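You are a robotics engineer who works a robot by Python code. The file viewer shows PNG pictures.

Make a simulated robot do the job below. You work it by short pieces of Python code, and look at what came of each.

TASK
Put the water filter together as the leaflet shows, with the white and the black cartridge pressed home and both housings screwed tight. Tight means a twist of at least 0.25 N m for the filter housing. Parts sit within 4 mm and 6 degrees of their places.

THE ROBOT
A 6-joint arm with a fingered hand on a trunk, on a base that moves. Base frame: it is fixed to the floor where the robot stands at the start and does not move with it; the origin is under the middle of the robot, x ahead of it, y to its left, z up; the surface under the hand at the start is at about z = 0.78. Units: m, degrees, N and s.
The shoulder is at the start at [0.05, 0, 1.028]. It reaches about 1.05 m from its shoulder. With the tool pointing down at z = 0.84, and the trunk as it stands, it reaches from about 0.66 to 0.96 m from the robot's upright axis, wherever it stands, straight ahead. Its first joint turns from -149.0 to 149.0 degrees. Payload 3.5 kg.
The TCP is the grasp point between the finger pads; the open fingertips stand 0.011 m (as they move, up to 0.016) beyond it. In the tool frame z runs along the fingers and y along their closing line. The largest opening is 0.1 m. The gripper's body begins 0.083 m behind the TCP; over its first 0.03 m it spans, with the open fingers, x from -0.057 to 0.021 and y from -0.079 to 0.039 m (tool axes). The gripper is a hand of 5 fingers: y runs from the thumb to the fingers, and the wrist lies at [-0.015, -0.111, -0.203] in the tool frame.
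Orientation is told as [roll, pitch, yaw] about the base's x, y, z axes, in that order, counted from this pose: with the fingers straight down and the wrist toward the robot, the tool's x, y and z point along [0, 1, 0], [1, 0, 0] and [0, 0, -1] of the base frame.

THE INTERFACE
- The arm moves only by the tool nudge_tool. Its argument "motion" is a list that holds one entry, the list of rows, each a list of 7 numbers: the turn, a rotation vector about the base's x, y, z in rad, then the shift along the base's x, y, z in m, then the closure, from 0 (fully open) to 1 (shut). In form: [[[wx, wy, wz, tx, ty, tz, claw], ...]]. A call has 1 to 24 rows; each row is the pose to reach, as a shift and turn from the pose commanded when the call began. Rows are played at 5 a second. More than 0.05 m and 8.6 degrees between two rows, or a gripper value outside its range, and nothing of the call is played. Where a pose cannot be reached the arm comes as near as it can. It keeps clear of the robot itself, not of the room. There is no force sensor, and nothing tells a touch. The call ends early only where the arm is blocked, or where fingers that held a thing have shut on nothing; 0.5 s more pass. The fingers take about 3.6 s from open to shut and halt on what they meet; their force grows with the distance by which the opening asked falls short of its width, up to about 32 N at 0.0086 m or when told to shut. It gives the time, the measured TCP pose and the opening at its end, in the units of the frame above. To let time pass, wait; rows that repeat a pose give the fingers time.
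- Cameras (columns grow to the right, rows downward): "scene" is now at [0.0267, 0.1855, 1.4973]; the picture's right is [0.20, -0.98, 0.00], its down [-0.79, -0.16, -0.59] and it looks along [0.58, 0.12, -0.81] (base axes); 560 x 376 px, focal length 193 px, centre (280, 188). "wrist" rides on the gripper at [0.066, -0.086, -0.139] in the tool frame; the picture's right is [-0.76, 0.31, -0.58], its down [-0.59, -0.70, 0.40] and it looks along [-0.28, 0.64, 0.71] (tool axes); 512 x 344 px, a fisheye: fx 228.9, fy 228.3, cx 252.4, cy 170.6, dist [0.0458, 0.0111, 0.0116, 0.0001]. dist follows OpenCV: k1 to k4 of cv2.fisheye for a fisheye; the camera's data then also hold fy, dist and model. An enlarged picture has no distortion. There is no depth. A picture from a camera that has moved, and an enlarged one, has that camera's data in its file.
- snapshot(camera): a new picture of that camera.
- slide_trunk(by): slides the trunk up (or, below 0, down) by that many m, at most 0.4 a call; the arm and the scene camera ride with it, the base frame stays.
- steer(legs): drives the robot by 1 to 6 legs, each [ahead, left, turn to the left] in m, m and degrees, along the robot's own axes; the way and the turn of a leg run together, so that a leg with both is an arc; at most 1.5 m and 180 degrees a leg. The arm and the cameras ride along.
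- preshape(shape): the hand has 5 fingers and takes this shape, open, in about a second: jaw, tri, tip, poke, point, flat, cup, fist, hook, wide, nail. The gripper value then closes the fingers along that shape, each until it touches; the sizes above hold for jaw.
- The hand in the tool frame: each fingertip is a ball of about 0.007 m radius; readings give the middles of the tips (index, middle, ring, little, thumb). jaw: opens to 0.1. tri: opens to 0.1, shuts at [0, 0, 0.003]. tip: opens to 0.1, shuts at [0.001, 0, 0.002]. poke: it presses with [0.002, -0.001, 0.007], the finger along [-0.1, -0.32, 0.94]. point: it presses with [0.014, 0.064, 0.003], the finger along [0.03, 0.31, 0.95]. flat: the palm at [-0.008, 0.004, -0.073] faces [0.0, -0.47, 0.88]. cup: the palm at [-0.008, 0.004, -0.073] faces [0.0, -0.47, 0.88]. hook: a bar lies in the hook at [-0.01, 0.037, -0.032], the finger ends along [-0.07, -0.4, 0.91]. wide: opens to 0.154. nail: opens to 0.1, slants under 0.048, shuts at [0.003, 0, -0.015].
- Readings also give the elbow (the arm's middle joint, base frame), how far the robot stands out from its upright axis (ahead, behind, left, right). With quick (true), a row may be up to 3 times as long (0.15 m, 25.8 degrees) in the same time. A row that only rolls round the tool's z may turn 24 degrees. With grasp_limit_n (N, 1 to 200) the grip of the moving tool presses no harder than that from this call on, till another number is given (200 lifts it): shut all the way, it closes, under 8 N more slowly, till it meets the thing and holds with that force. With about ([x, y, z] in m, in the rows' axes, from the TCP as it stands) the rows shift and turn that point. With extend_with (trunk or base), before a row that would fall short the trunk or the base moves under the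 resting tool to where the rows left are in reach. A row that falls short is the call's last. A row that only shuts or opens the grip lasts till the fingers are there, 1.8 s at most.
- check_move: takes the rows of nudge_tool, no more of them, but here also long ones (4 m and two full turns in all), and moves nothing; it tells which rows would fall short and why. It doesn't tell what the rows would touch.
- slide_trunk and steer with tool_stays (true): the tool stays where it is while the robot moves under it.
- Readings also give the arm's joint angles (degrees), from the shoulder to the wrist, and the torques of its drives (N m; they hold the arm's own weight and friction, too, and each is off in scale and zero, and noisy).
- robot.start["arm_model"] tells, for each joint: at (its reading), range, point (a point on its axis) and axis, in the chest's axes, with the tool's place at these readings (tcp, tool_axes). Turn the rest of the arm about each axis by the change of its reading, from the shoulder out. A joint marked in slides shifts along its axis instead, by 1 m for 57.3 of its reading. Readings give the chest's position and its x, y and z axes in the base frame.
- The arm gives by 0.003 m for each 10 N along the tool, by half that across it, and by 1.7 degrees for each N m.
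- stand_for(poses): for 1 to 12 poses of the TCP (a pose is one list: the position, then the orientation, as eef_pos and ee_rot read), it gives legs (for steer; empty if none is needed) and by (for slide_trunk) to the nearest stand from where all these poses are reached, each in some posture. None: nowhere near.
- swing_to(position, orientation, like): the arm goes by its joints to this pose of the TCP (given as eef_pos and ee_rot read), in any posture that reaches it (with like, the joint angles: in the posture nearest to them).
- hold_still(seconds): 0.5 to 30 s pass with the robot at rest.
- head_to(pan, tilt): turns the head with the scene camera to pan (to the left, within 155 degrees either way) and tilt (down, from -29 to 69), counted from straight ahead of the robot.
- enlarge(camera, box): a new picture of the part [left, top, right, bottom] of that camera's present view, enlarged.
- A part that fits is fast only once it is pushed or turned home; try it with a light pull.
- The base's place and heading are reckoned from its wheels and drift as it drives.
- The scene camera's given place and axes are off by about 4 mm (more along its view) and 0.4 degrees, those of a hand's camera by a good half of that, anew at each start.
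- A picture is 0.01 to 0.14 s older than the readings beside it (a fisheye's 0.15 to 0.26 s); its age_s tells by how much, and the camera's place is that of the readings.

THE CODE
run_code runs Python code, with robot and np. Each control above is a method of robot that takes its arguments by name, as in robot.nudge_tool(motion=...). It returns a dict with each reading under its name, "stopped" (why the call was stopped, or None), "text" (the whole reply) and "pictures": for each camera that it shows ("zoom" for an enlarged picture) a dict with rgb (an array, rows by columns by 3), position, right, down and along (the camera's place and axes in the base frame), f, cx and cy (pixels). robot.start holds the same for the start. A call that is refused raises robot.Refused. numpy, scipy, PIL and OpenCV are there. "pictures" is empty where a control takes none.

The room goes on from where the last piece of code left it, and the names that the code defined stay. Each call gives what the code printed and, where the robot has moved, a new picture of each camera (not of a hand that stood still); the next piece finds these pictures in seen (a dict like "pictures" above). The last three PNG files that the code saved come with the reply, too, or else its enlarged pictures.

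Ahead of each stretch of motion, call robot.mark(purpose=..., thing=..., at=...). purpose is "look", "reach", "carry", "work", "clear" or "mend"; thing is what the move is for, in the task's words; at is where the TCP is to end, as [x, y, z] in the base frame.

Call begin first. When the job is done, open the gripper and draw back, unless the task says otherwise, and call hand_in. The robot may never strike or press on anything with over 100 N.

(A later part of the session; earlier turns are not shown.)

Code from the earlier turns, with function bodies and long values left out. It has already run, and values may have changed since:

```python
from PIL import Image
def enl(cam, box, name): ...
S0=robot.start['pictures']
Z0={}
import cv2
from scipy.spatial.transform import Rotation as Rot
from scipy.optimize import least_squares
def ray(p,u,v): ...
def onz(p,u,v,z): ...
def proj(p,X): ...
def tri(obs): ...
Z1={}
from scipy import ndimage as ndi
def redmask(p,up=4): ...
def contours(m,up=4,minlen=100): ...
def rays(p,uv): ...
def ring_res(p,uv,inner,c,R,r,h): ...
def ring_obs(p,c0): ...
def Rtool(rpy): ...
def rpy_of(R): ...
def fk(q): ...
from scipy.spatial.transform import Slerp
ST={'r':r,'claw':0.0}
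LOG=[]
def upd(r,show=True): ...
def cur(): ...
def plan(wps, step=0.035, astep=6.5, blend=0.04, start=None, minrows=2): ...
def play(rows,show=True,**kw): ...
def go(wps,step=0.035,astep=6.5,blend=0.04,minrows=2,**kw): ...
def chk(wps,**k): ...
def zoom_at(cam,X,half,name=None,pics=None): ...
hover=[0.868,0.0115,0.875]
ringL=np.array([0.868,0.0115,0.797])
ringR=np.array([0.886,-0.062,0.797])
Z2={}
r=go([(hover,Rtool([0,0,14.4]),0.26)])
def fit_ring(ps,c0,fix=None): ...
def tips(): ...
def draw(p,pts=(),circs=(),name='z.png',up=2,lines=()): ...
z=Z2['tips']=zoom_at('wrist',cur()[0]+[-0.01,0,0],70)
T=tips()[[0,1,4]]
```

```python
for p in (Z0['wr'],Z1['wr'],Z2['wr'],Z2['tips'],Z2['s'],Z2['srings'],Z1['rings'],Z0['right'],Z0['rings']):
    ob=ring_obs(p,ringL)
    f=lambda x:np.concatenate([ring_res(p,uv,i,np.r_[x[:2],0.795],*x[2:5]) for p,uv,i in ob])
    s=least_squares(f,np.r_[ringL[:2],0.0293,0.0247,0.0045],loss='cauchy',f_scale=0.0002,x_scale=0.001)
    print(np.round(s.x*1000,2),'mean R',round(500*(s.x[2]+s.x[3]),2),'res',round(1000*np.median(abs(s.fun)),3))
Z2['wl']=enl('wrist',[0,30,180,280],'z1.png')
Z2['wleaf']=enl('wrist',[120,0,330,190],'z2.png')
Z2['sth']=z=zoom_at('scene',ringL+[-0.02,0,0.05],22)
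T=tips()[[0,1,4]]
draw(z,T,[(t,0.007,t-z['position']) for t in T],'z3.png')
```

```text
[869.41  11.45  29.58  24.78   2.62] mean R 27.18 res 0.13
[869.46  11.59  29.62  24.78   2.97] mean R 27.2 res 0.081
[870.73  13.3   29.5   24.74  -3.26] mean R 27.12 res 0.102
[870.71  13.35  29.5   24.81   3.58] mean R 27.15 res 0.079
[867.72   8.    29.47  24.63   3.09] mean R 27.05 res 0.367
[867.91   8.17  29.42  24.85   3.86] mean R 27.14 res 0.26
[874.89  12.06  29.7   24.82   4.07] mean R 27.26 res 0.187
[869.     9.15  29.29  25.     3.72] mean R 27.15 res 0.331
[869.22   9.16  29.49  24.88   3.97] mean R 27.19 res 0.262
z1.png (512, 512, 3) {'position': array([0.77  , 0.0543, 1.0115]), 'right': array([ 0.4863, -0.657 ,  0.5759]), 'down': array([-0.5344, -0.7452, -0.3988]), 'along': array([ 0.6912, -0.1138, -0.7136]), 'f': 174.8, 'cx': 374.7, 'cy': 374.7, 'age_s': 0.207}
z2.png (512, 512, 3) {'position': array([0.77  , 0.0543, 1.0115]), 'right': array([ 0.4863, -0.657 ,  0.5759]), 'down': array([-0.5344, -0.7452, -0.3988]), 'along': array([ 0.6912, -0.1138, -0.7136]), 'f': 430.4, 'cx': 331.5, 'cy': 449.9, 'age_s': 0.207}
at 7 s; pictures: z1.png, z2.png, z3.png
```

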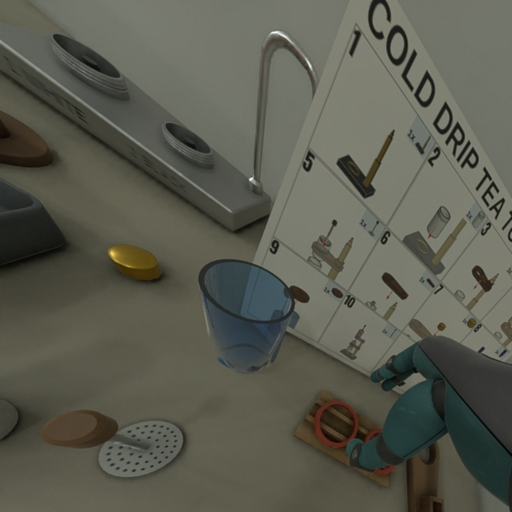

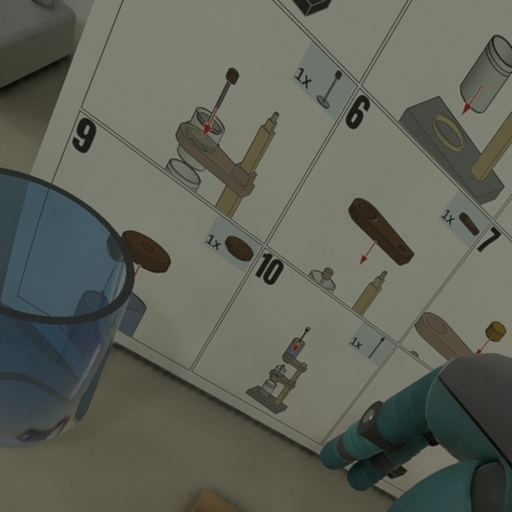

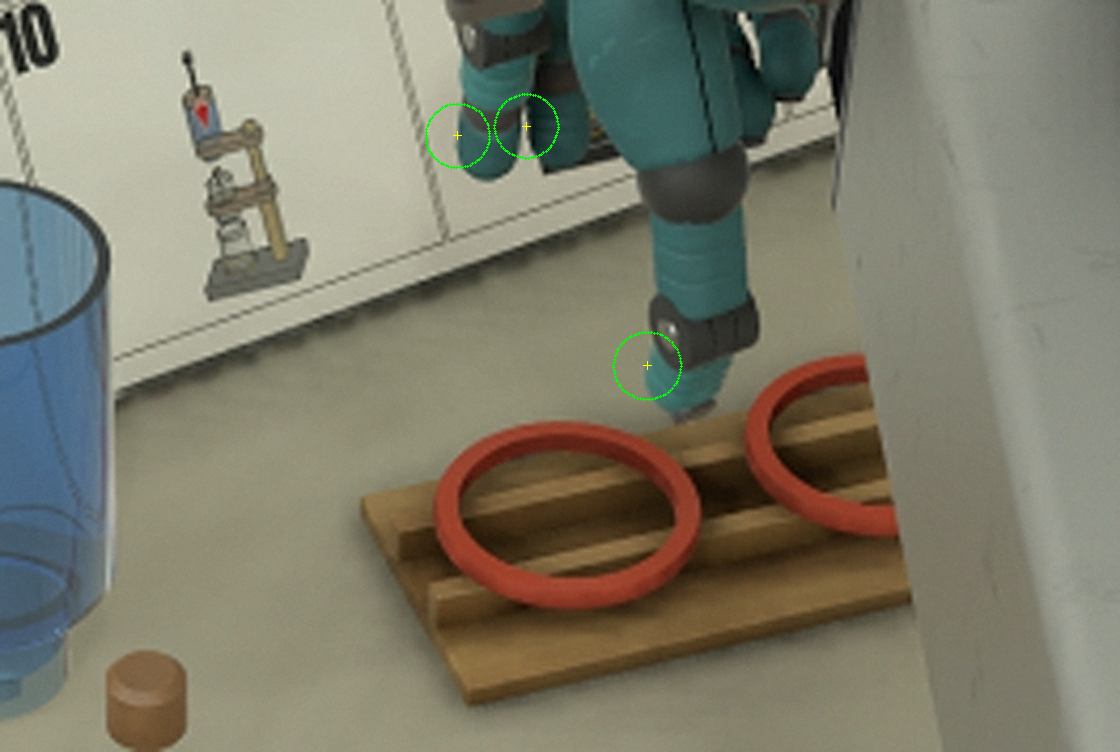

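```python
ringL=np.array([0.871,0.0134,0.795])
robot.mark(purpose='reach',thing='first seal ring',at=[0.871,0.0134,0.798])
r=go([([0.8706,0.0133,0.798],Rtool([0,0,14.4]),0.26)],step=0.022);print(r['fingertips'])
Z3={}
z=Z3['w']=zoom_at('wrist',ringL,70)
T=tips()[[0,1,4]]
draw(z,T,[(t,0.007,t-z['position']) for t in T]+[(ringL+[0,0,0.002],0.0295)],'z1.png')
Z3['s']=zoom_at('scene',ringL+[0,0,0.01],22,'z2.png')
def ring_fix(p,c0,g=(0.0295,0.0248,0.0037)):
    m=redmask(p)
    cs,h=cv2.findContours(m.astype(np.uint8),cv2.RETR_LIST,cv2.CHAIN_APPROX_NONE)
    uv=np.vstack([(c[:,0,:]+0.5)/4 for c in cs if len(c)>200])[::8]
    o,d=rays(p,uv);X=o+d*((c0[2]-o[2])/d[:,2])[:,None]
    uv=uv[np.linalg.norm(X-c0,axis=1)<0.04]
    def f(x):
        a=ring_res(p,uv,True,x,*g);b=ring_res(p,uv,False,x,*g);return np.where(abs(a)<abs(b),a,b)
    s=least_squares(lambda x:ring_res(p,uv,True,x,0,0.0271,1e-5),c0,loss='soft_l1',f_scale=0.004,x_scale=0.001)
    s=least_squares(f,s.x,loss='cauchy',f_scale=0.0002,x_scale=0.001)
    return s.x,np.median(abs(s.fun))
print(ring_fix(z,ringL))
```

```text
t 8.1 pos [0.8717, 0.0131, 0.7993] rot [0.1, 0.1, 14.4] w 0.0757 stop None 
  q [2.4, 87.9, 0.0, 13.7, 12.6, -52.8, -21.2] tau [0.42, 21.71, -1.04, -0.17, 0.08, 0.65, 0.06] base [-0.0013, 0.0, 0.3] chest [0.0004, 0.0007, 1.0261]
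[[0.0078, 0.0436, 0.0026], [-0.0087, 0.0438, 0.0041], [-0.0232, -0.0173, -0.0401], [-0.0331, -0.015, -0.048], [-0.0002, -0.0452, 0.0032]]
(array([0.8706, 0.0126, 0.7933]), np.float64(0.00015224351808519263))
at 8 s; pictures: scene, wrist, z1.png, z2.png
```

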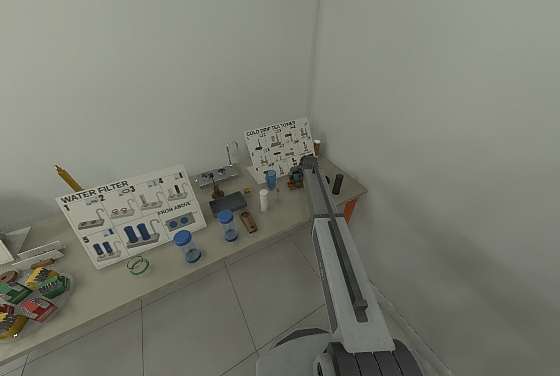

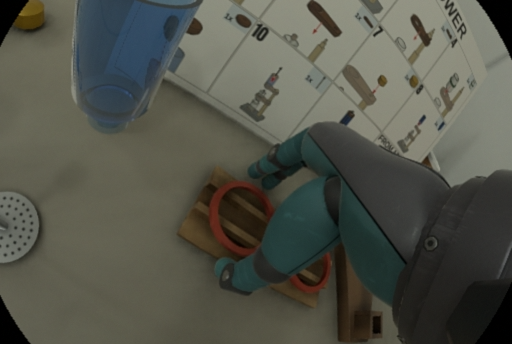

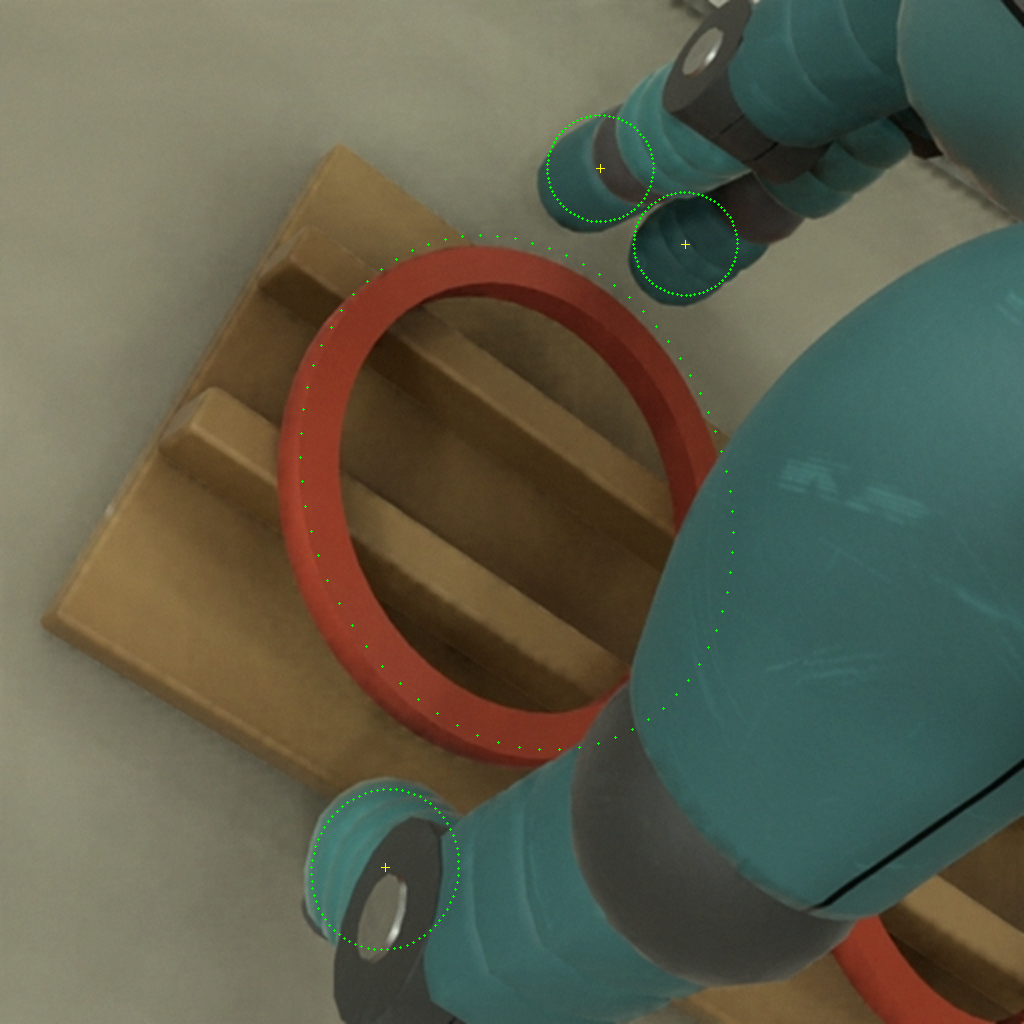

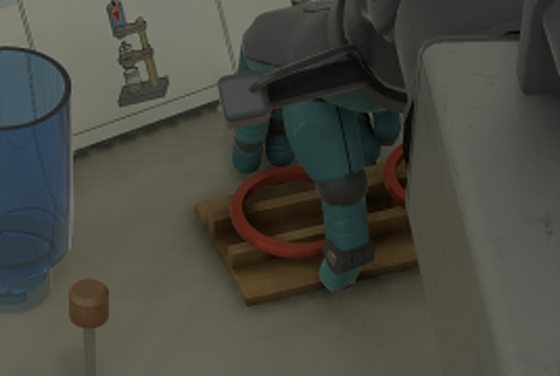

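```python
s=robot.snapshot(camera='wrist');print(s['text']);print(s.keys())
p=s['pictures']['wrist'];print(p['position'],Z3['w']['position'])
P,R=cur();print(R.T@(p['position']-P),R.T@p['right'],R.T@p['down'],R.T@p['along'])
Z3['black']=enl('scene',[310,160,370,200],'z1.png')
```

```text
taken
dict_keys(['stopped', 'text', 'taken', 'pictures'])
[0.7723 0.0559 0.9359] [0.7723 0.0559 0.9359]
[ 0.0664 -0.0859 -0.1363] [-0.7563  0.3086 -0.5771] [-0.5901 -0.7027  0.3976] [-0.2828  0.6412  0.7134]
z1.png (376, 560, 3) {'position': array([0.0388, 0.1636, 1.5136]), 'right': array([-0.0873, -0.9962,  0.0006]), 'down': array([-0.6676,  0.0581, -0.7422]), 'along': array([ 0.7394, -0.0652, -0.6702]), 'f': 1800.5, 'cx': -280.0, 'cy': 262.7, 'age_s': 0.029}
at 8 s; pictures: z1.png
```

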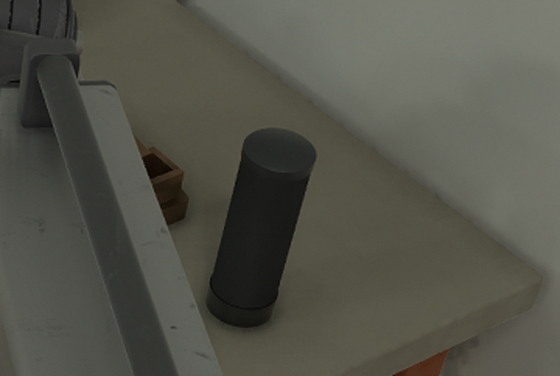

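```python
def Rcam(p): 
    U,_,V=np.linalg.svd(np.column_stack([p['right'],p['down'],p['along']]));return U@V
RC=Rot.from_matrix([Rtool([0.1,0,0]).T@Rcam(S0['wrist']),Rtool([0,-0.1,0]).T@Rcam(Z1['wr']),Z2['wr']['tcp'][1].T@Rcam(Z2['wr']),Z3['w']['tcp'][1].T@Rcam(Z3['w'])])
print((RC*RC.mean().inv()).as_rotvec(degrees=True));RC=RC.mean().as_matrix()
PC=np.array([0.0662,-0.0862,-0.1387])
def pose_of(p):
    R=Rcam(p)@RC.T;return np.array(p['position'])-R@PC,R
def cur(): return pose_of(robot.snapshot(camera='wrist')['pictures']['wrist'])
def say():
    P,R=cur();print('TCP(cam)',P,rpy_of(R))
def grip(c,n=None,rows=2):
    kw={} if n is None else dict(grasp_limit_n=n)
    r=play([[0,0,0,0,0,0,c]]*rows,**kw);print(r['fingertips']);return r
say()
print('black base',onz(Z3['black'],241,301,0.78),'top',onz(Z3['black'],279,150,0.896))
robot.mark(purpose='reach',thing='first seal ring',at=[0.871,0.0134,0.798])
r=grip(0.52,6,rows=1)
say()
z=Z3['w2']=zoom_at('wrist',ringL,70,'z1.png');print(ring_fix(z,ringL))
```

```text
[[-0.0812 -0.0872  0.057 ]
 [-0.0137 -0.0255  0.0547]
 [ 0.0363  0.0527 -0.0333]
 [ 0.0586  0.0601 -0.0784]]
TCP(cam) [0.8718 0.0136 0.7968] [ 0.1603  0.1584 14.4786]
black base [ 0.7875 -0.2132  0.78  ] top [ 0.7857 -0.2109  0.896 ]
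t 9.4 pos [0.8717, 0.0131, 0.7996] rot [0.1, 0.1, 14.4] w 0.0489 stop None 
  q [2.4, 87.9, 0.0, 13.7, 12.6, -52.8, -21.2] tau [-0.23, 20.39, -1.5, 0.23, 0.06, 0.77, 0.12] base [-0.0013, 0.0, 0.3] chest [0.0003, 0.0007, 1.0261]
[[0.0083, 0.0299, 0.0045], [-0.0093, 0.0286, 0.0026], [-0.0225, -0.0179, -0.0445], [-0.0322, -0.0168, -0.0526], [0.0006, -0.0307, 0.0028]]
TCP(cam) [0.8717 0.0137 0.797 ] [ 0.1401  0.148  14.4779]
(array([0.8822, 0.0146, 0.7853]), np.float64(0.000769696975092278))
at 9 s; pictures: scene, wrist, z1.png
```

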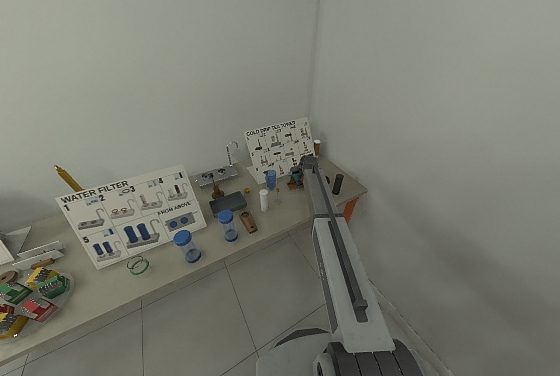

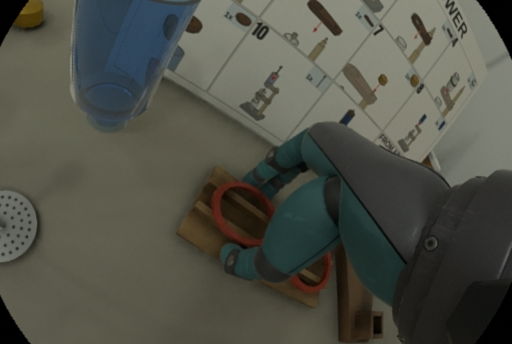

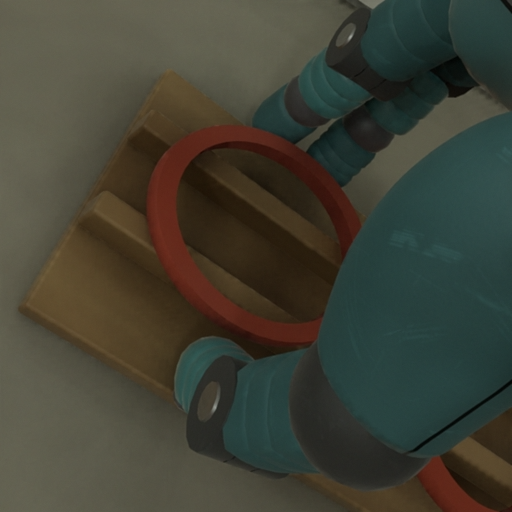

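```python
z=Z3['w3']=zoom_at('wrist',ringL,60)
T=tips()[[0,1,4]]
draw(z,T,[(t,0.007,t-z['position']) for t in T],'z1.png')
zs=Z3['s3']=zoom_at('scene',ringL+[0,0,0.01],18)
draw(zs,name='z2.png')
def ring3d(p,c0,n0=(0,0),g=(0.0295,0.0248,0.0037),ret=False):
    m=redmask(p)
    lab,n=ndi.label(m)
    cs,h=cv2.findContours(m.astype(np.uint8),cv2.RETR_LIST,cv2.CHAIN_APPROX_NONE)
    uv=np.vstack([(c[:,0,:]+0.5)/4 for c in cs if len(c)>200])[::8]
    o,d=rays(p,uv);X=o+d*((c0[2]-o[2])/d[:,2])[:,None]
    uv=uv[np.linalg.norm(X-c0,axis=1)<0.04]
    def q(x):
        Q=Rot.from_rotvec([x[3],x[4],0]).as_matrix().T
        pp=dict(p);pp['position']=Q@(p['position']-x[:3])
        for k in('right','down','along'):pp[k]=Q@p[k]
        return pp
    def f(x):
        pp=q(x);a=ring_res(pp,uv,True,np.zeros(3),*g);b=ring_res(pp,uv,False,np.zeros(3),*g);return np.where(abs(a)<abs(b),a,b)
    xs=[.001]*3+[.03]*2
    s=least_squares(lambda x:np.r_[ring_res(q(x),uv,True,np.zeros(3),0,0.0271,1e-5),0.05*(x[3:]-n0)],np.r_[c0,n0],loss='soft_l1',f_scale=0.004,x_scale=xs)
    s=least_squares(f,s.x,loss='cauchy',f_scale=0.0002,x_scale=xs)
    print('ring',s.x[:3],'tilt',np.degrees(s.x[3:]),'res mm',round(1000*np.median(abs(s.fun)),3))
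    return s.x
for n0 in ((0,0),(0,0.3),(0,-0.3)): ring3d(z,ringL,n0)
ring3d(Z3['w'],ringL)
```

```text
ring [0.8797 0.013  0.7864] tilt [-11.6061   9.037 ] res mm 0.185
ring [0.8797 0.013  0.7864] tilt [-11.6061   9.0369] res mm 0.185
ring [0.8797 0.013  0.7864] tilt [-11.6061   9.0369] res mm 0.185
ring [0.8702 0.0128 0.794 ] tilt [0.022  1.0712] res mm 0.141
at 9 s; pictures: z1.png, z2.png
```

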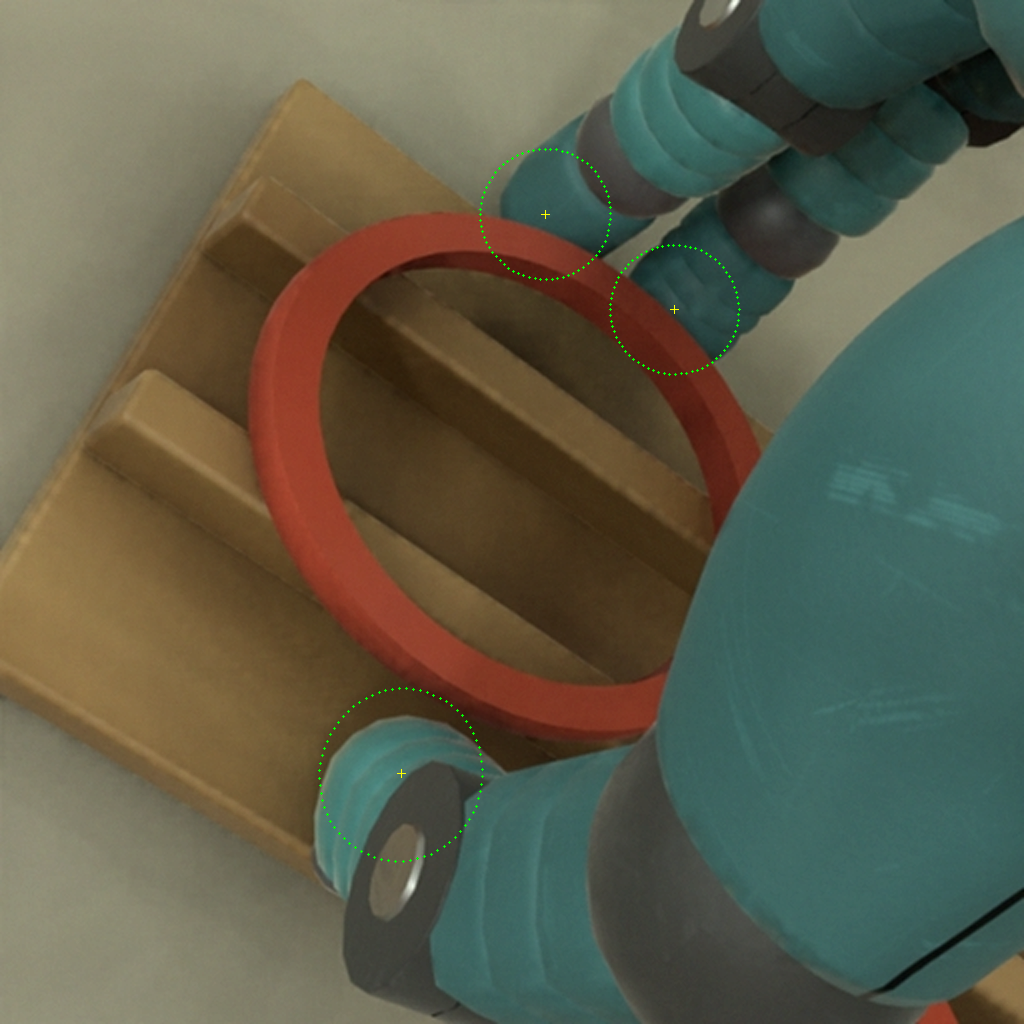

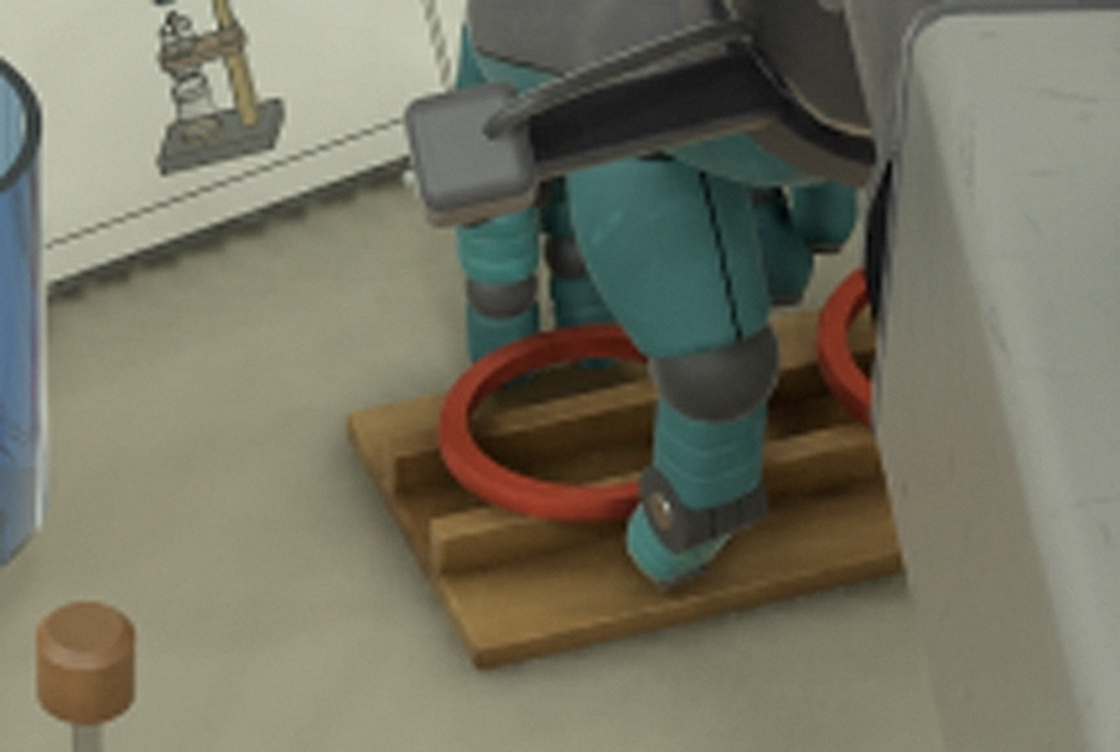

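```python
def ortho(p,c,half=0.05,N=500,yaw=0):
    a=np.radians(yaw);ex=np.array([np.cos(a),np.sin(a),0]);ey=np.array([-np.sin(a),np.cos(a),0])
    g=(np.arange(N)+0.5-N/2)*2*half/N
    X=np.array(c)-g[:,None,None]*ex-g[None,:,None]*ey
    uv=(proj(p,X.reshape(-1,3))-0.5).reshape(N,N,2).astype(np.float32)
    im=cv2.remap(p['rgb'],uv[...,0],uv[...,1],cv2.INTER_CUBIC)
    return np.clip(im*1.6,0,255).astype(np.uint8)
def circ(im,rs,half=0.05,col=(0,255,0)):
    N=im.shape[0]
    for r_ in rs:
        for t in np.linspace(0,2*np.pi,60,endpoint=False): cv2.circle(im,(int(round(N/2-.5+r_*N/2/half*np.cos(t))),int(round(N/2-.5+r_*N/2/half*np.sin(t)))),1,col,-1)
    return im
c=np.array([0.8704,0.0127,0.7957])
a=[circ(ortho(p,c+d,yaw=14.4),[0.0295,0.0248]) for p,d in ((Z3['w'],0),(Z3['w3'],0),(Z2['sth'],np.array([-0.002,-0.0048,0])),(Z3['s3'],np.array([-0.002,-0.0048,0])))]
Image.fromarray(np.vstack([np.hstack(a[:2]),np.hstack(a[2:])])).save('z1.png')
```

```text
at 9 s; pictures: z1.png
```

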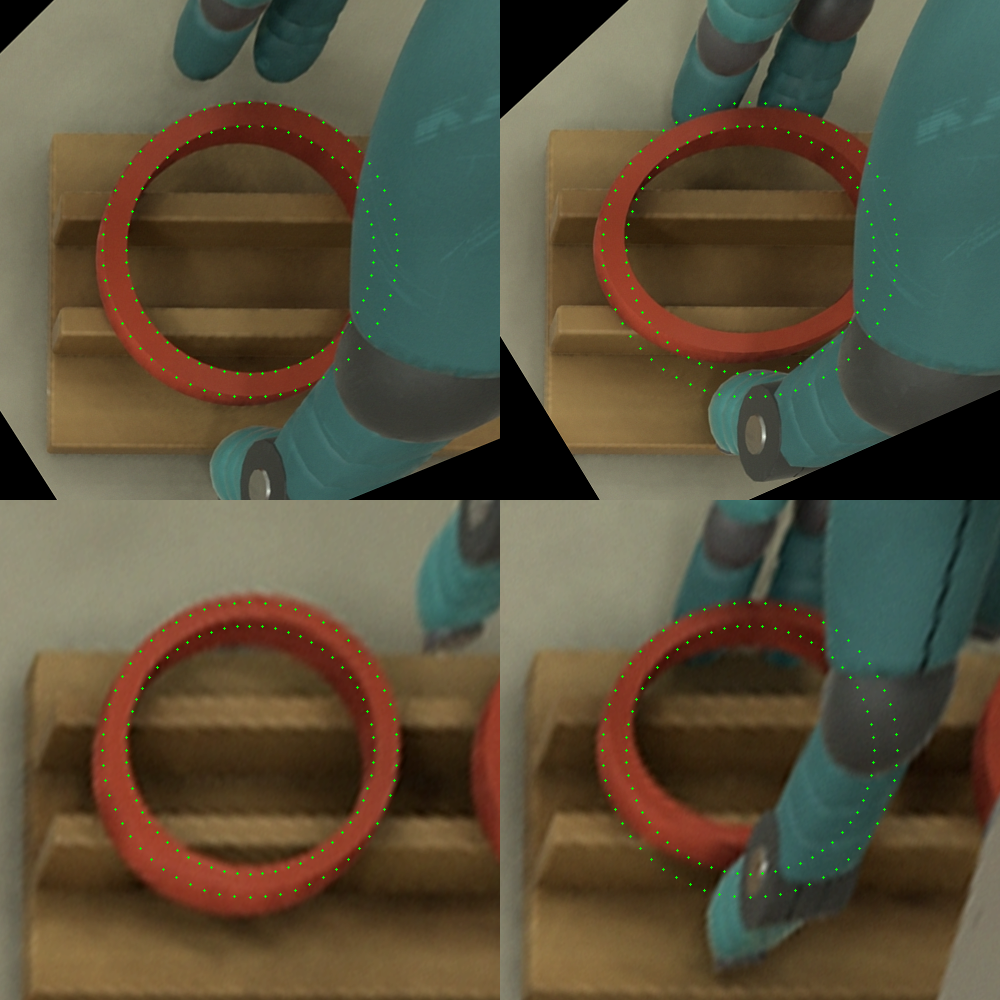

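```python
r=grip(0.445,rows=1)
z=Z3['w4']=zoom_at('wrist',ringL,60)
zs=Z3['s4']=zoom_at('scene',ringL+[0,0,0.01],18)
a=[circ(ortho(p,c+d,yaw=14.4),[0.0295,0.0248]) for p,d in ((z,0),(zs,np.array([-0.002,-0.0048,0])))]
Image.fromarray(np.hstack(a)).save('z1.png')
T=tips()[[0,1,4]]
draw(z,T,[(t,0.007,t-z['position']) for t in T],'z2.png',up=1)
```

```text
t 10.7 pos [0.8717, 0.0131, 0.7996] rot [0.1, 0.1, 14.4] w 0.0542 stop None 
  q [2.4, 87.9, 0.0, 13.7, 12.6, -52.8, -21.2] tau [-0.66, 20.01, -0.92, 0.46, 0.05, 0.72, 0.11] base [-0.0013, 0.0, 0.3] chest [0.0003, 0.0007, 1.0261]
[[0.0082, 0.035, 0.0029], [-0.0094, 0.0353, 0.0049], [-0.0241, -0.0175, -0.0409], [-0.033, -0.016, -0.0498], [-0.0008, -0.0363, 0.0026]]
at 11 s; pictures: scene, wrist, z1.png, z2.png
```

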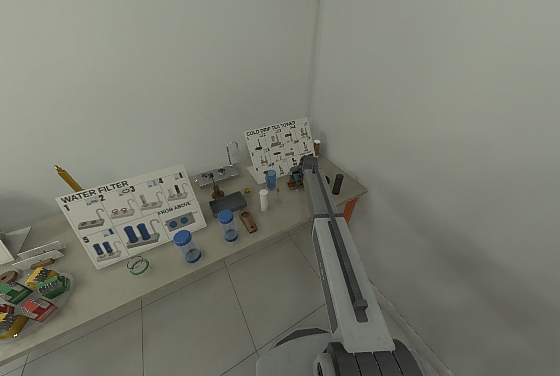

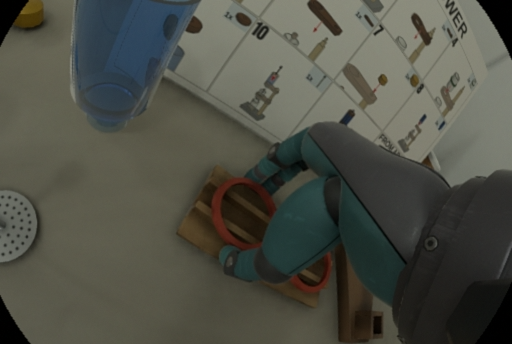

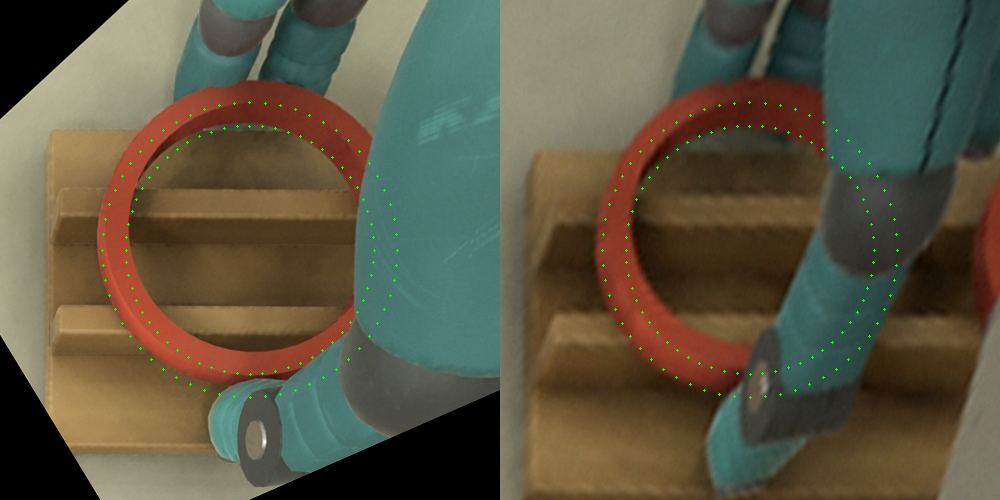

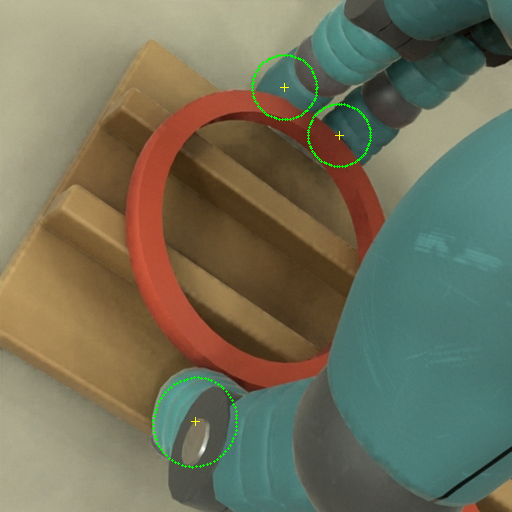

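```python
ring3d(Z3['w4'],ringL)
robot.mark(purpose='carry',thing='first seal ring',at=[0.941,0.518,0.826])
P,R=cur()
r=go([(P+[0,0,0.025],None,None)],step=0.008);print(r['fingertips']);say()
z=Z3['w5']=zoom_at('wrist',cur()[0],70,'z1.png')
x=ring3d(z,cur()[0]+[0.003,0,-0.003]);P,R=cur();print('in tool',R.T@(x[:3]-P))
zs=zoom_at('scene',ringL+[0,0,0.02],20,'z2.png')
```

```text
ring [0.8736 0.0136 0.795 ] tilt [-0.4812  1.2302] res mm 0.12
t 12.1 pos [0.8697, 0.0135, 0.8239] rot [0.1, 0.0, 14.4] w 0.0547 stop None 
  q [2.4, 89.9, 0.0, 13.6, 12.3, -54.8, -20.7] tau [-0.31, 20.25, -1.28, 1.42, 0.03, 0.65, 0.16] base [-0.0013, 0.0, 0.3] chest [0.0003, 0.0007, 1.0261]
[[0.0082, 0.035, 0.0029], [-0.0094, 0.0353, 0.0049], [-0.0241, -0.0175, -0.0409], [-0.0323, -0.016, -0.049], [-0.0008, -0.0363, 0.0026]]
TCP(cam) [0.8705 0.0132 0.8234] [ 0.0885 -0.0046 14.3883]
ring [0.8723 0.0129 0.8216] tilt [1.3821 1.5332] res mm 0.153
in tool [-0.0007  0.0017  0.0018]
at 12 s; pictures: scene, wrist, z1.png, z2.png
```

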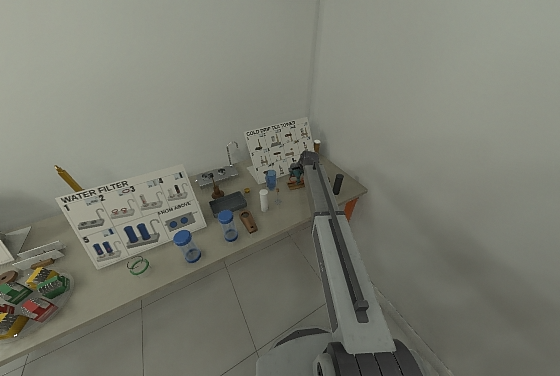

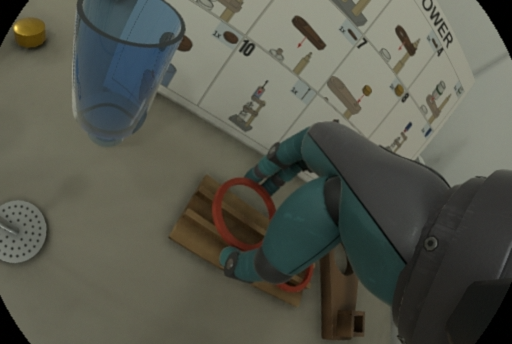

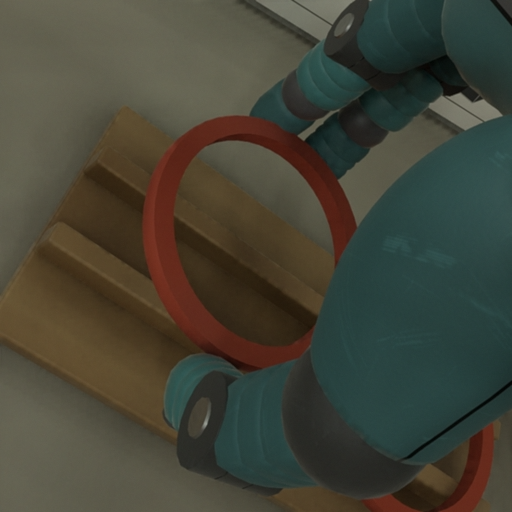

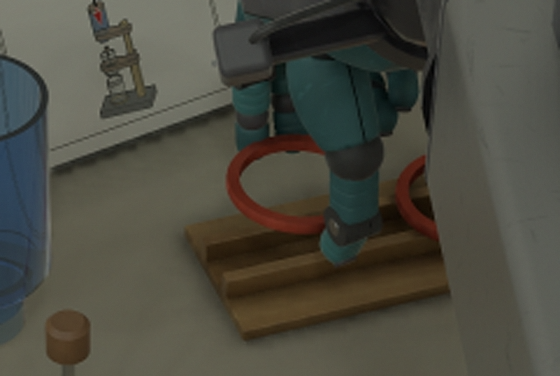

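```python
robot.mark(purpose='carry',thing='first seal ring',at=[0.941,0.518,0.826])
P,R=cur()
r=go([(P+[-0.01,0,0.08],None,None),([0.79,0.02,1.02],Rtool([0,0,3]),None)],step=0.03)
r=upd(robot.steer(legs=[[0.153,0.099,21]]));say()
P,R=cur()
z=zoom_at('wrist',P,70)
x=ring3d(z,P+[0.002,0,-0.002]);print('in tool',R.T@(x[:3]-P))
s1=np.array([0.9408,0.518,0.825]);s2=np.array([0.9775,0.431,0.825])
Z4={}
Z4['w']=zoom_at('wrist',(s1+s2)/2,60,'z1.png')
Z4['s']=zoom_at('scene',(s1+s2)/2,32,'z2.png')
```

```text
t 14.9 pos [0.7905, 0.0172, 1.0199] rot [-0.1, 0.0, 2.8] w 0.0547 stop None 
  q [0.3, 107.3, 0.0, 10.3, 2.0, -70.4, -3.2] tau [-0.38, 18.64, -1.49, 8.72, -0.17, 0.79, 0.03] base [-0.0013, 0.0, 0.3] chest [0.0002, 0.0008, 1.0261]
t 16.5 pos [0.8548, 0.4254, 1.021] rot [-0.1, 0.1, 24.2] w 0.0547 stop None 
  q [0.3, 107.3, 0.0, 10.3, 2.0, -70.4, -3.2] tau [-0.34, 17.85, -0.94, 9.85, -0.2, 0.82, 0.19] base [0.1241, 0.1193, 21.4] chest [0.1243, 0.1216, 1.027]
TCP(cam) [0.8553 0.4273 1.0212] [-0.0178 -0.0069 24.2124]
ring [0.8566 0.4269 1.0174] tilt [1.7125 2.2205] res mm 0.081
in tool [-0.0012  0.0006  0.0036]
at 17 s; pictures: scene, wrist, z1.png, z2.png
```

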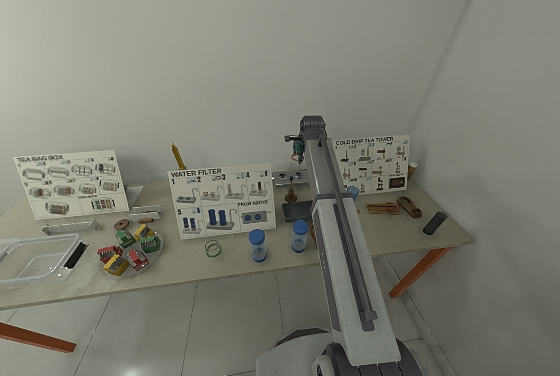

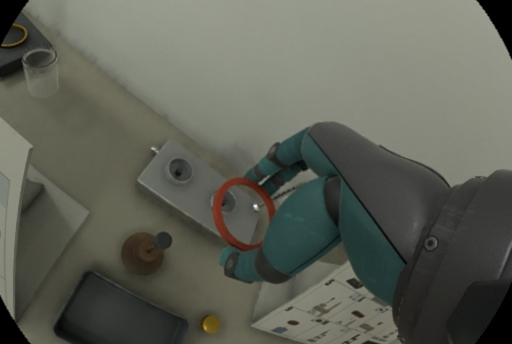

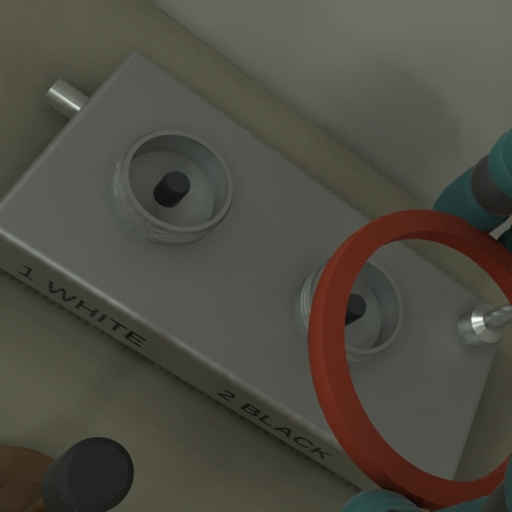

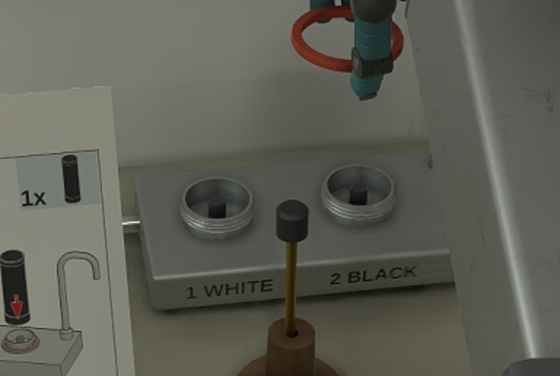

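```python
Z4['w1']=zoom_at('wrist',s1,30,'z2.png')
Z4['w2']=zoom_at('wrist',s2,30)
Z4['s1']=zoom_at('scene',s1,16,'z3.png')
Z4['wall']=zoom_at('wrist',s1+[0,0.1,0],90)
print(tri([(Z4['w'],177,181),(Z4['s'],217,198)]),tri([(Z4['w'],356,306),(Z4['s'],358,185)]))
print('nip',tri([(Z4['w'],177,183),(Z4['s'],217,201)]))
print('stick',tri([(Z4['w'],100,468),(Z4['s'],291,208)]))
print('corner',tri([(Z4['w'],136,54),(Z4['s'],136,176)]))
c1=onz(Z4['w'],177,181,0.825);c2=onz(Z4['w'],356,306,0.825);print(c1,c2)
a=[circ(ortho(p,c,0.04,yaw=23),[0.0225,0.020],0.04) for p,c in ((Z4['w1'],c1),(Z4['s1'],onz(Z4['s'],217,198,0.825)))]
Image.fromarray(np.hstack(a)).save('z1.png')
```

```text
(array([0.9368, 0.5189, 0.8275]), [0.0022, 0.0022]) (array([0.9777, 0.4334, 0.8252]), [0.0022, 0.0022])
nip (array([0.9385, 0.5191, 0.8236]), [0.002, 0.002])
stick (array([0.8211, 0.4439, 0.9246]), [0.0016, 0.0016])
corner (array([0.9637, 0.5825, 0.8122]), [0.0015, 0.0015])
[0.938  0.5216 0.825 ] [0.9766 0.4353 0.825 ]
at 17 s; pictures: z2.png, z3.png, z1.png
```

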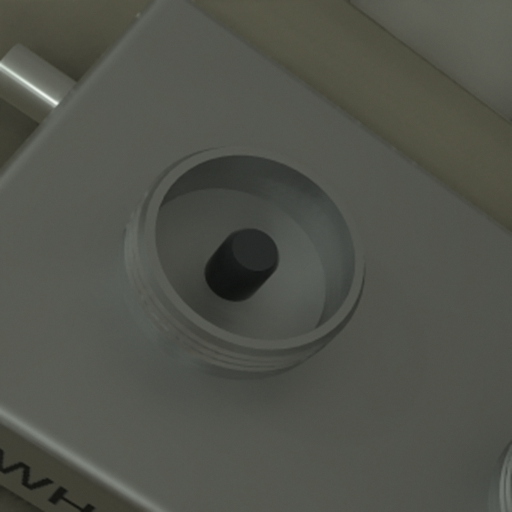

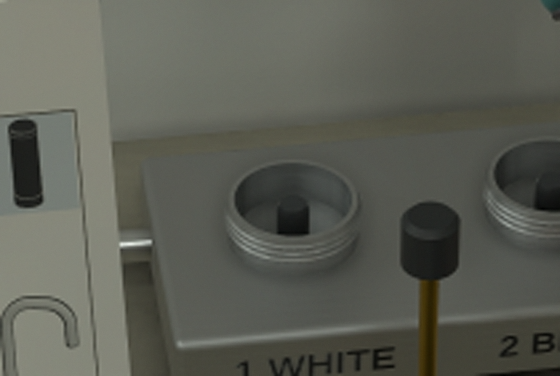

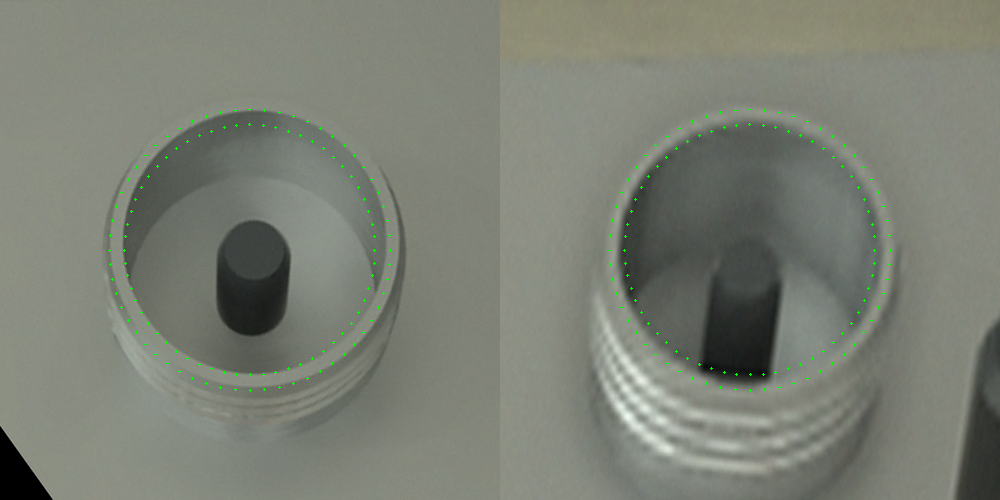

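```python
def edge_circle(p,c,r0,sign=1,win=0.0015,angs=None,it=3,chan=None,mask=None,verbose=True):
    # circle in the plane z=c[2]: radial edge (sign=+1: brighter outside)
    rgb=p['rgb'].astype(np.float32)
    g=rgb.mean(2) if chan is None else chan(rgb)
    g=cv2.GaussianBlur(g,(0,0),0.8)
    if mask is None:
        sm=cv2.GaussianBlur(rgb,(0,0),1.0);mask=(sm.max(2)-sm.min(2))>0.25*sm.max(2)+3
    c=np.array(c,float);r_=r0
    t=np.radians(np.arange(0,360,3) if angs is None else angs);E=np.stack([np.cos(t),np.sin(t),0*t],1)
    for k in range(it):
        rr=r_+np.linspace(-win,win,61)
        X=c+E[:,None,:]*rr[None,:,None];uv=proj(p,X.reshape(-1,3))-0.5
        I=ndi.map_coordinates(g,[uv[:,1],uv[:,0]],order=1,cval=np.nan).reshape(len(t),-1)
        M=ndi.map_coordinates(mask.astype(float),[uv[:,1],uv[:,0]],order=0,cval=1).reshape(len(t),-1).max(1)==0
        G=np.nan_to_num(sign*np.gradient(I,axis=1));j=G.argmax(1);w=G.max(1)
        ok=M&(j>1)&(j<59)&(w>0.15*np.percentile(w[M],80))
        pts=X[np.arange(len(t)),j][ok][:,:2]
        s=least_squares(lambda x:np.linalg.norm(pts-x[:2],axis=1)-x[2],np.r_[c[:2],r_],loss='cauchy',f_scale=0.00015,x_scale=0.001)
        c[:2]=s.x[:2];r_=s.x[2];win=max(0.0008,win*0.6)
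    if verbose: print('circle',np.round(c*1000,2),'r',round(r_*1000,2),'n',ok.sum(),'res',round(1000*np.median(abs(s.fun)),3))
    return c,r_
def byradius(p,c,r_,rt): return p['position']+(c-p['position'])*rt/r_
c1,r1=edge_circle(Z4['w1'],c1+[0.0013,-0.0003,0],0.021)
c2,r2=edge_circle(Z4['w2'],c2+[0.001,0,0],0.021)
edge_circle(Z4['s1'],onz(Z4['s'],217,198,0.825),0.021)
edge_circle(Z0['wb'],onz(Z0['wb'],190,350,0.825),0.021)
print('back edge',onz(Z4['w1'],355,5,0.78)@[0.911,0.412,0],c1@[0.911,0.412,0])
robot.mark(purpose='carry',thing='first seal ring',at=[c1[0],c1[1],0.822])
Rp=Rtool([0,0,24])
r=go([([c1[0]-0.012,c1[1]-0.01,0.965],Rp,None),([c1[0]-0.001,c1[1]+0.0008,0.852],Rp,None)],step=0.028);say()
P,R=cur()
z=Z4['h']=zoom_at('wrist',P-[0,0,0.012],62,'z1.png')
x=ring3d(z,P+[0.002,0,-0.002]);print('in tool',R.T@(x[:3]-P))
c1b,r1b=edge_circle(z,c1,0.021)
zoom_at('scene',c1+[0,0,0.02],18,'z2.png');
```

```text
circle [939.39 521.33 825.  ] r 21.07 n 120 res 0.033
circle [978.84 435.51 825.  ] r 21.0 n 63 res 0.052
circle [939.63 517.24 825.  ] r 21.08 n 114 res 0.103
circle [942.61 516.47 825.  ] r 20.75 n 87 res 0.284
back edge 1.1742424870089063 1.0705707852091433
t 19.9 pos [0.9377, 0.5216, 0.8531] rot [-0.1, 0.1, 24.2] w 0.0566 stop None 
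  q [-4.3, 92.2, 0.0, 15.1, -1.1, -55.3, 1.7] tau [0.4, 22.05, -1.52, 2.51, -0.2, 0.77, 0.12] base [0.124, 0.1191, 21.3] chest [0.1252, 0.1223, 1.0283]
TCP(cam) [0.9374 0.5207 0.8521] [ 0.0063  0.0914 24.164 ]
ring [0.9397 0.5227 0.8425] tilt [-35.2977  -1.8444] res mm 0.087
in tool [0.0009 0.0029 0.0095]
circle [939.63 520.72 825.  ] r 21.08 n 42 res 0.044
at 20 s; pictures: scene, wrist, z1.png, z2.png
```

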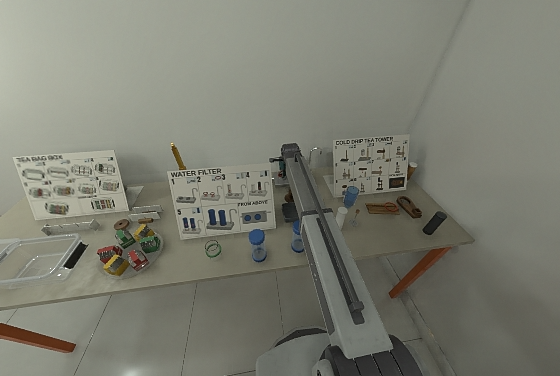

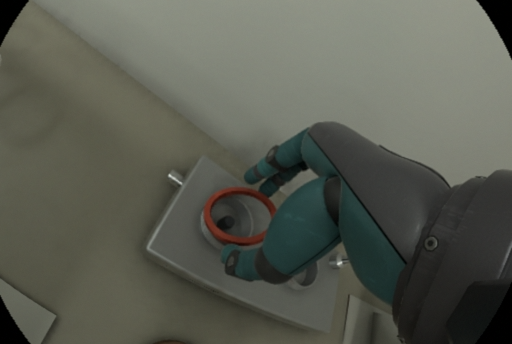

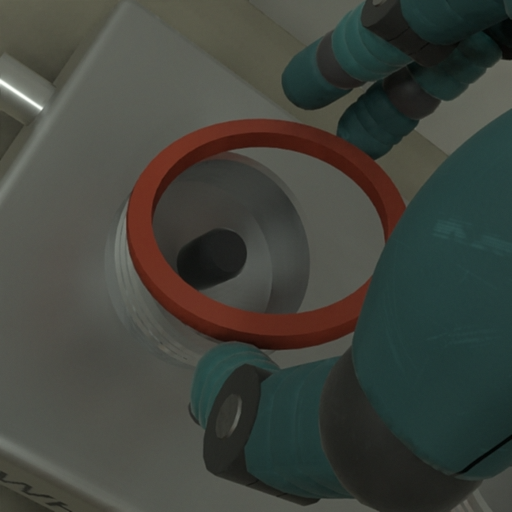

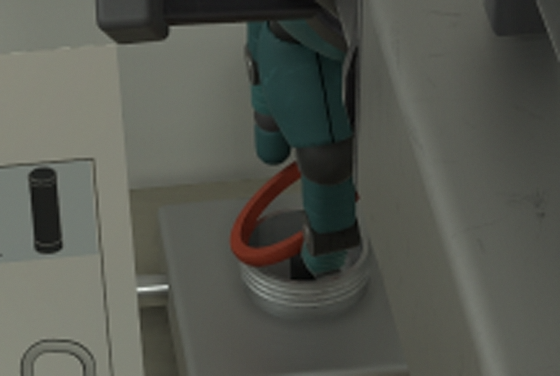

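```python
print(ST['r']['fingertips'])
z=zoom_at('wrist',P-[0,0,0.012],62);x=ring3d(z,x[:3],x[3:])
sock1=c1b.copy()
P,R=cur()
r=play([[0,0,0,0,0.002,0,ST['claw']],[0,0,0,0,0.004,-0.0005,ST['claw']],[0,0,0,0,0.005,-0.003,ST['claw']],[0,0,0,0,0.005,-0.008,ST['claw']],[0,0,0,0,0.005,-0.013,ST['claw']]]);say();print(r['fingertips'])
P,R=cur()
z=zoom_at('wrist',P-[0,0,0.01],62,'z1.png')
x=ring3d(z,x[:3]+[0,0.005,-0.013],x[3:]);print('in tool',R.T@(x[:3]-P))
edge_circle(z,c1,0.021)
zoom_at('scene',c1+[0,0,0.01],18,'z2.png');
```

```text
[[0.0085, 0.035, 0.0039], [-0.0096, 0.0339, 0.0045], [-0.0219, -0.0182, -0.0452], [-0.0321, -0.0169, -0.0528], [0.0, -0.0322, 0.0028]]
ring [0.9398 0.5227 0.8424] tilt [-35.2919  -1.8775] res mm 0.091
t 21.4 pos [0.937, 0.5264, 0.8416] rot [-0.1, 0.1, 24.2] w 0.0597 stop None 
  q [-4.7, 91.3, 0.0, 15.3, -1.3, -54.4, 2.2] tau [0.28, 21.88, -1.75, 1.65, -0.24, 0.82, 0.08] base [0.124, 0.1191, 21.3] chest [0.1252, 0.1223, 1.0283]
TCP(cam) [0.9381 0.5261 0.8393] [ 0.0589  0.0742 24.2004]
[[0.0085, 0.035, 0.0039], [-0.0093, 0.0346, 0.0039], [-0.0247, -0.0175, -0.0411], [-0.0327, -0.0157, -0.0501], [0.0003, -0.035, 0.002]]
ring [0.9399 0.527  0.822 ] tilt [-24.2146   0.7167] res mm 0.106
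in tool [0.0001 0.002  0.0173]
circle [939.28 521.15 825.  ] r 20.97 n 64 res 0.036
at 21 s; pictures: scene, wrist, z1.png, z2.png
```

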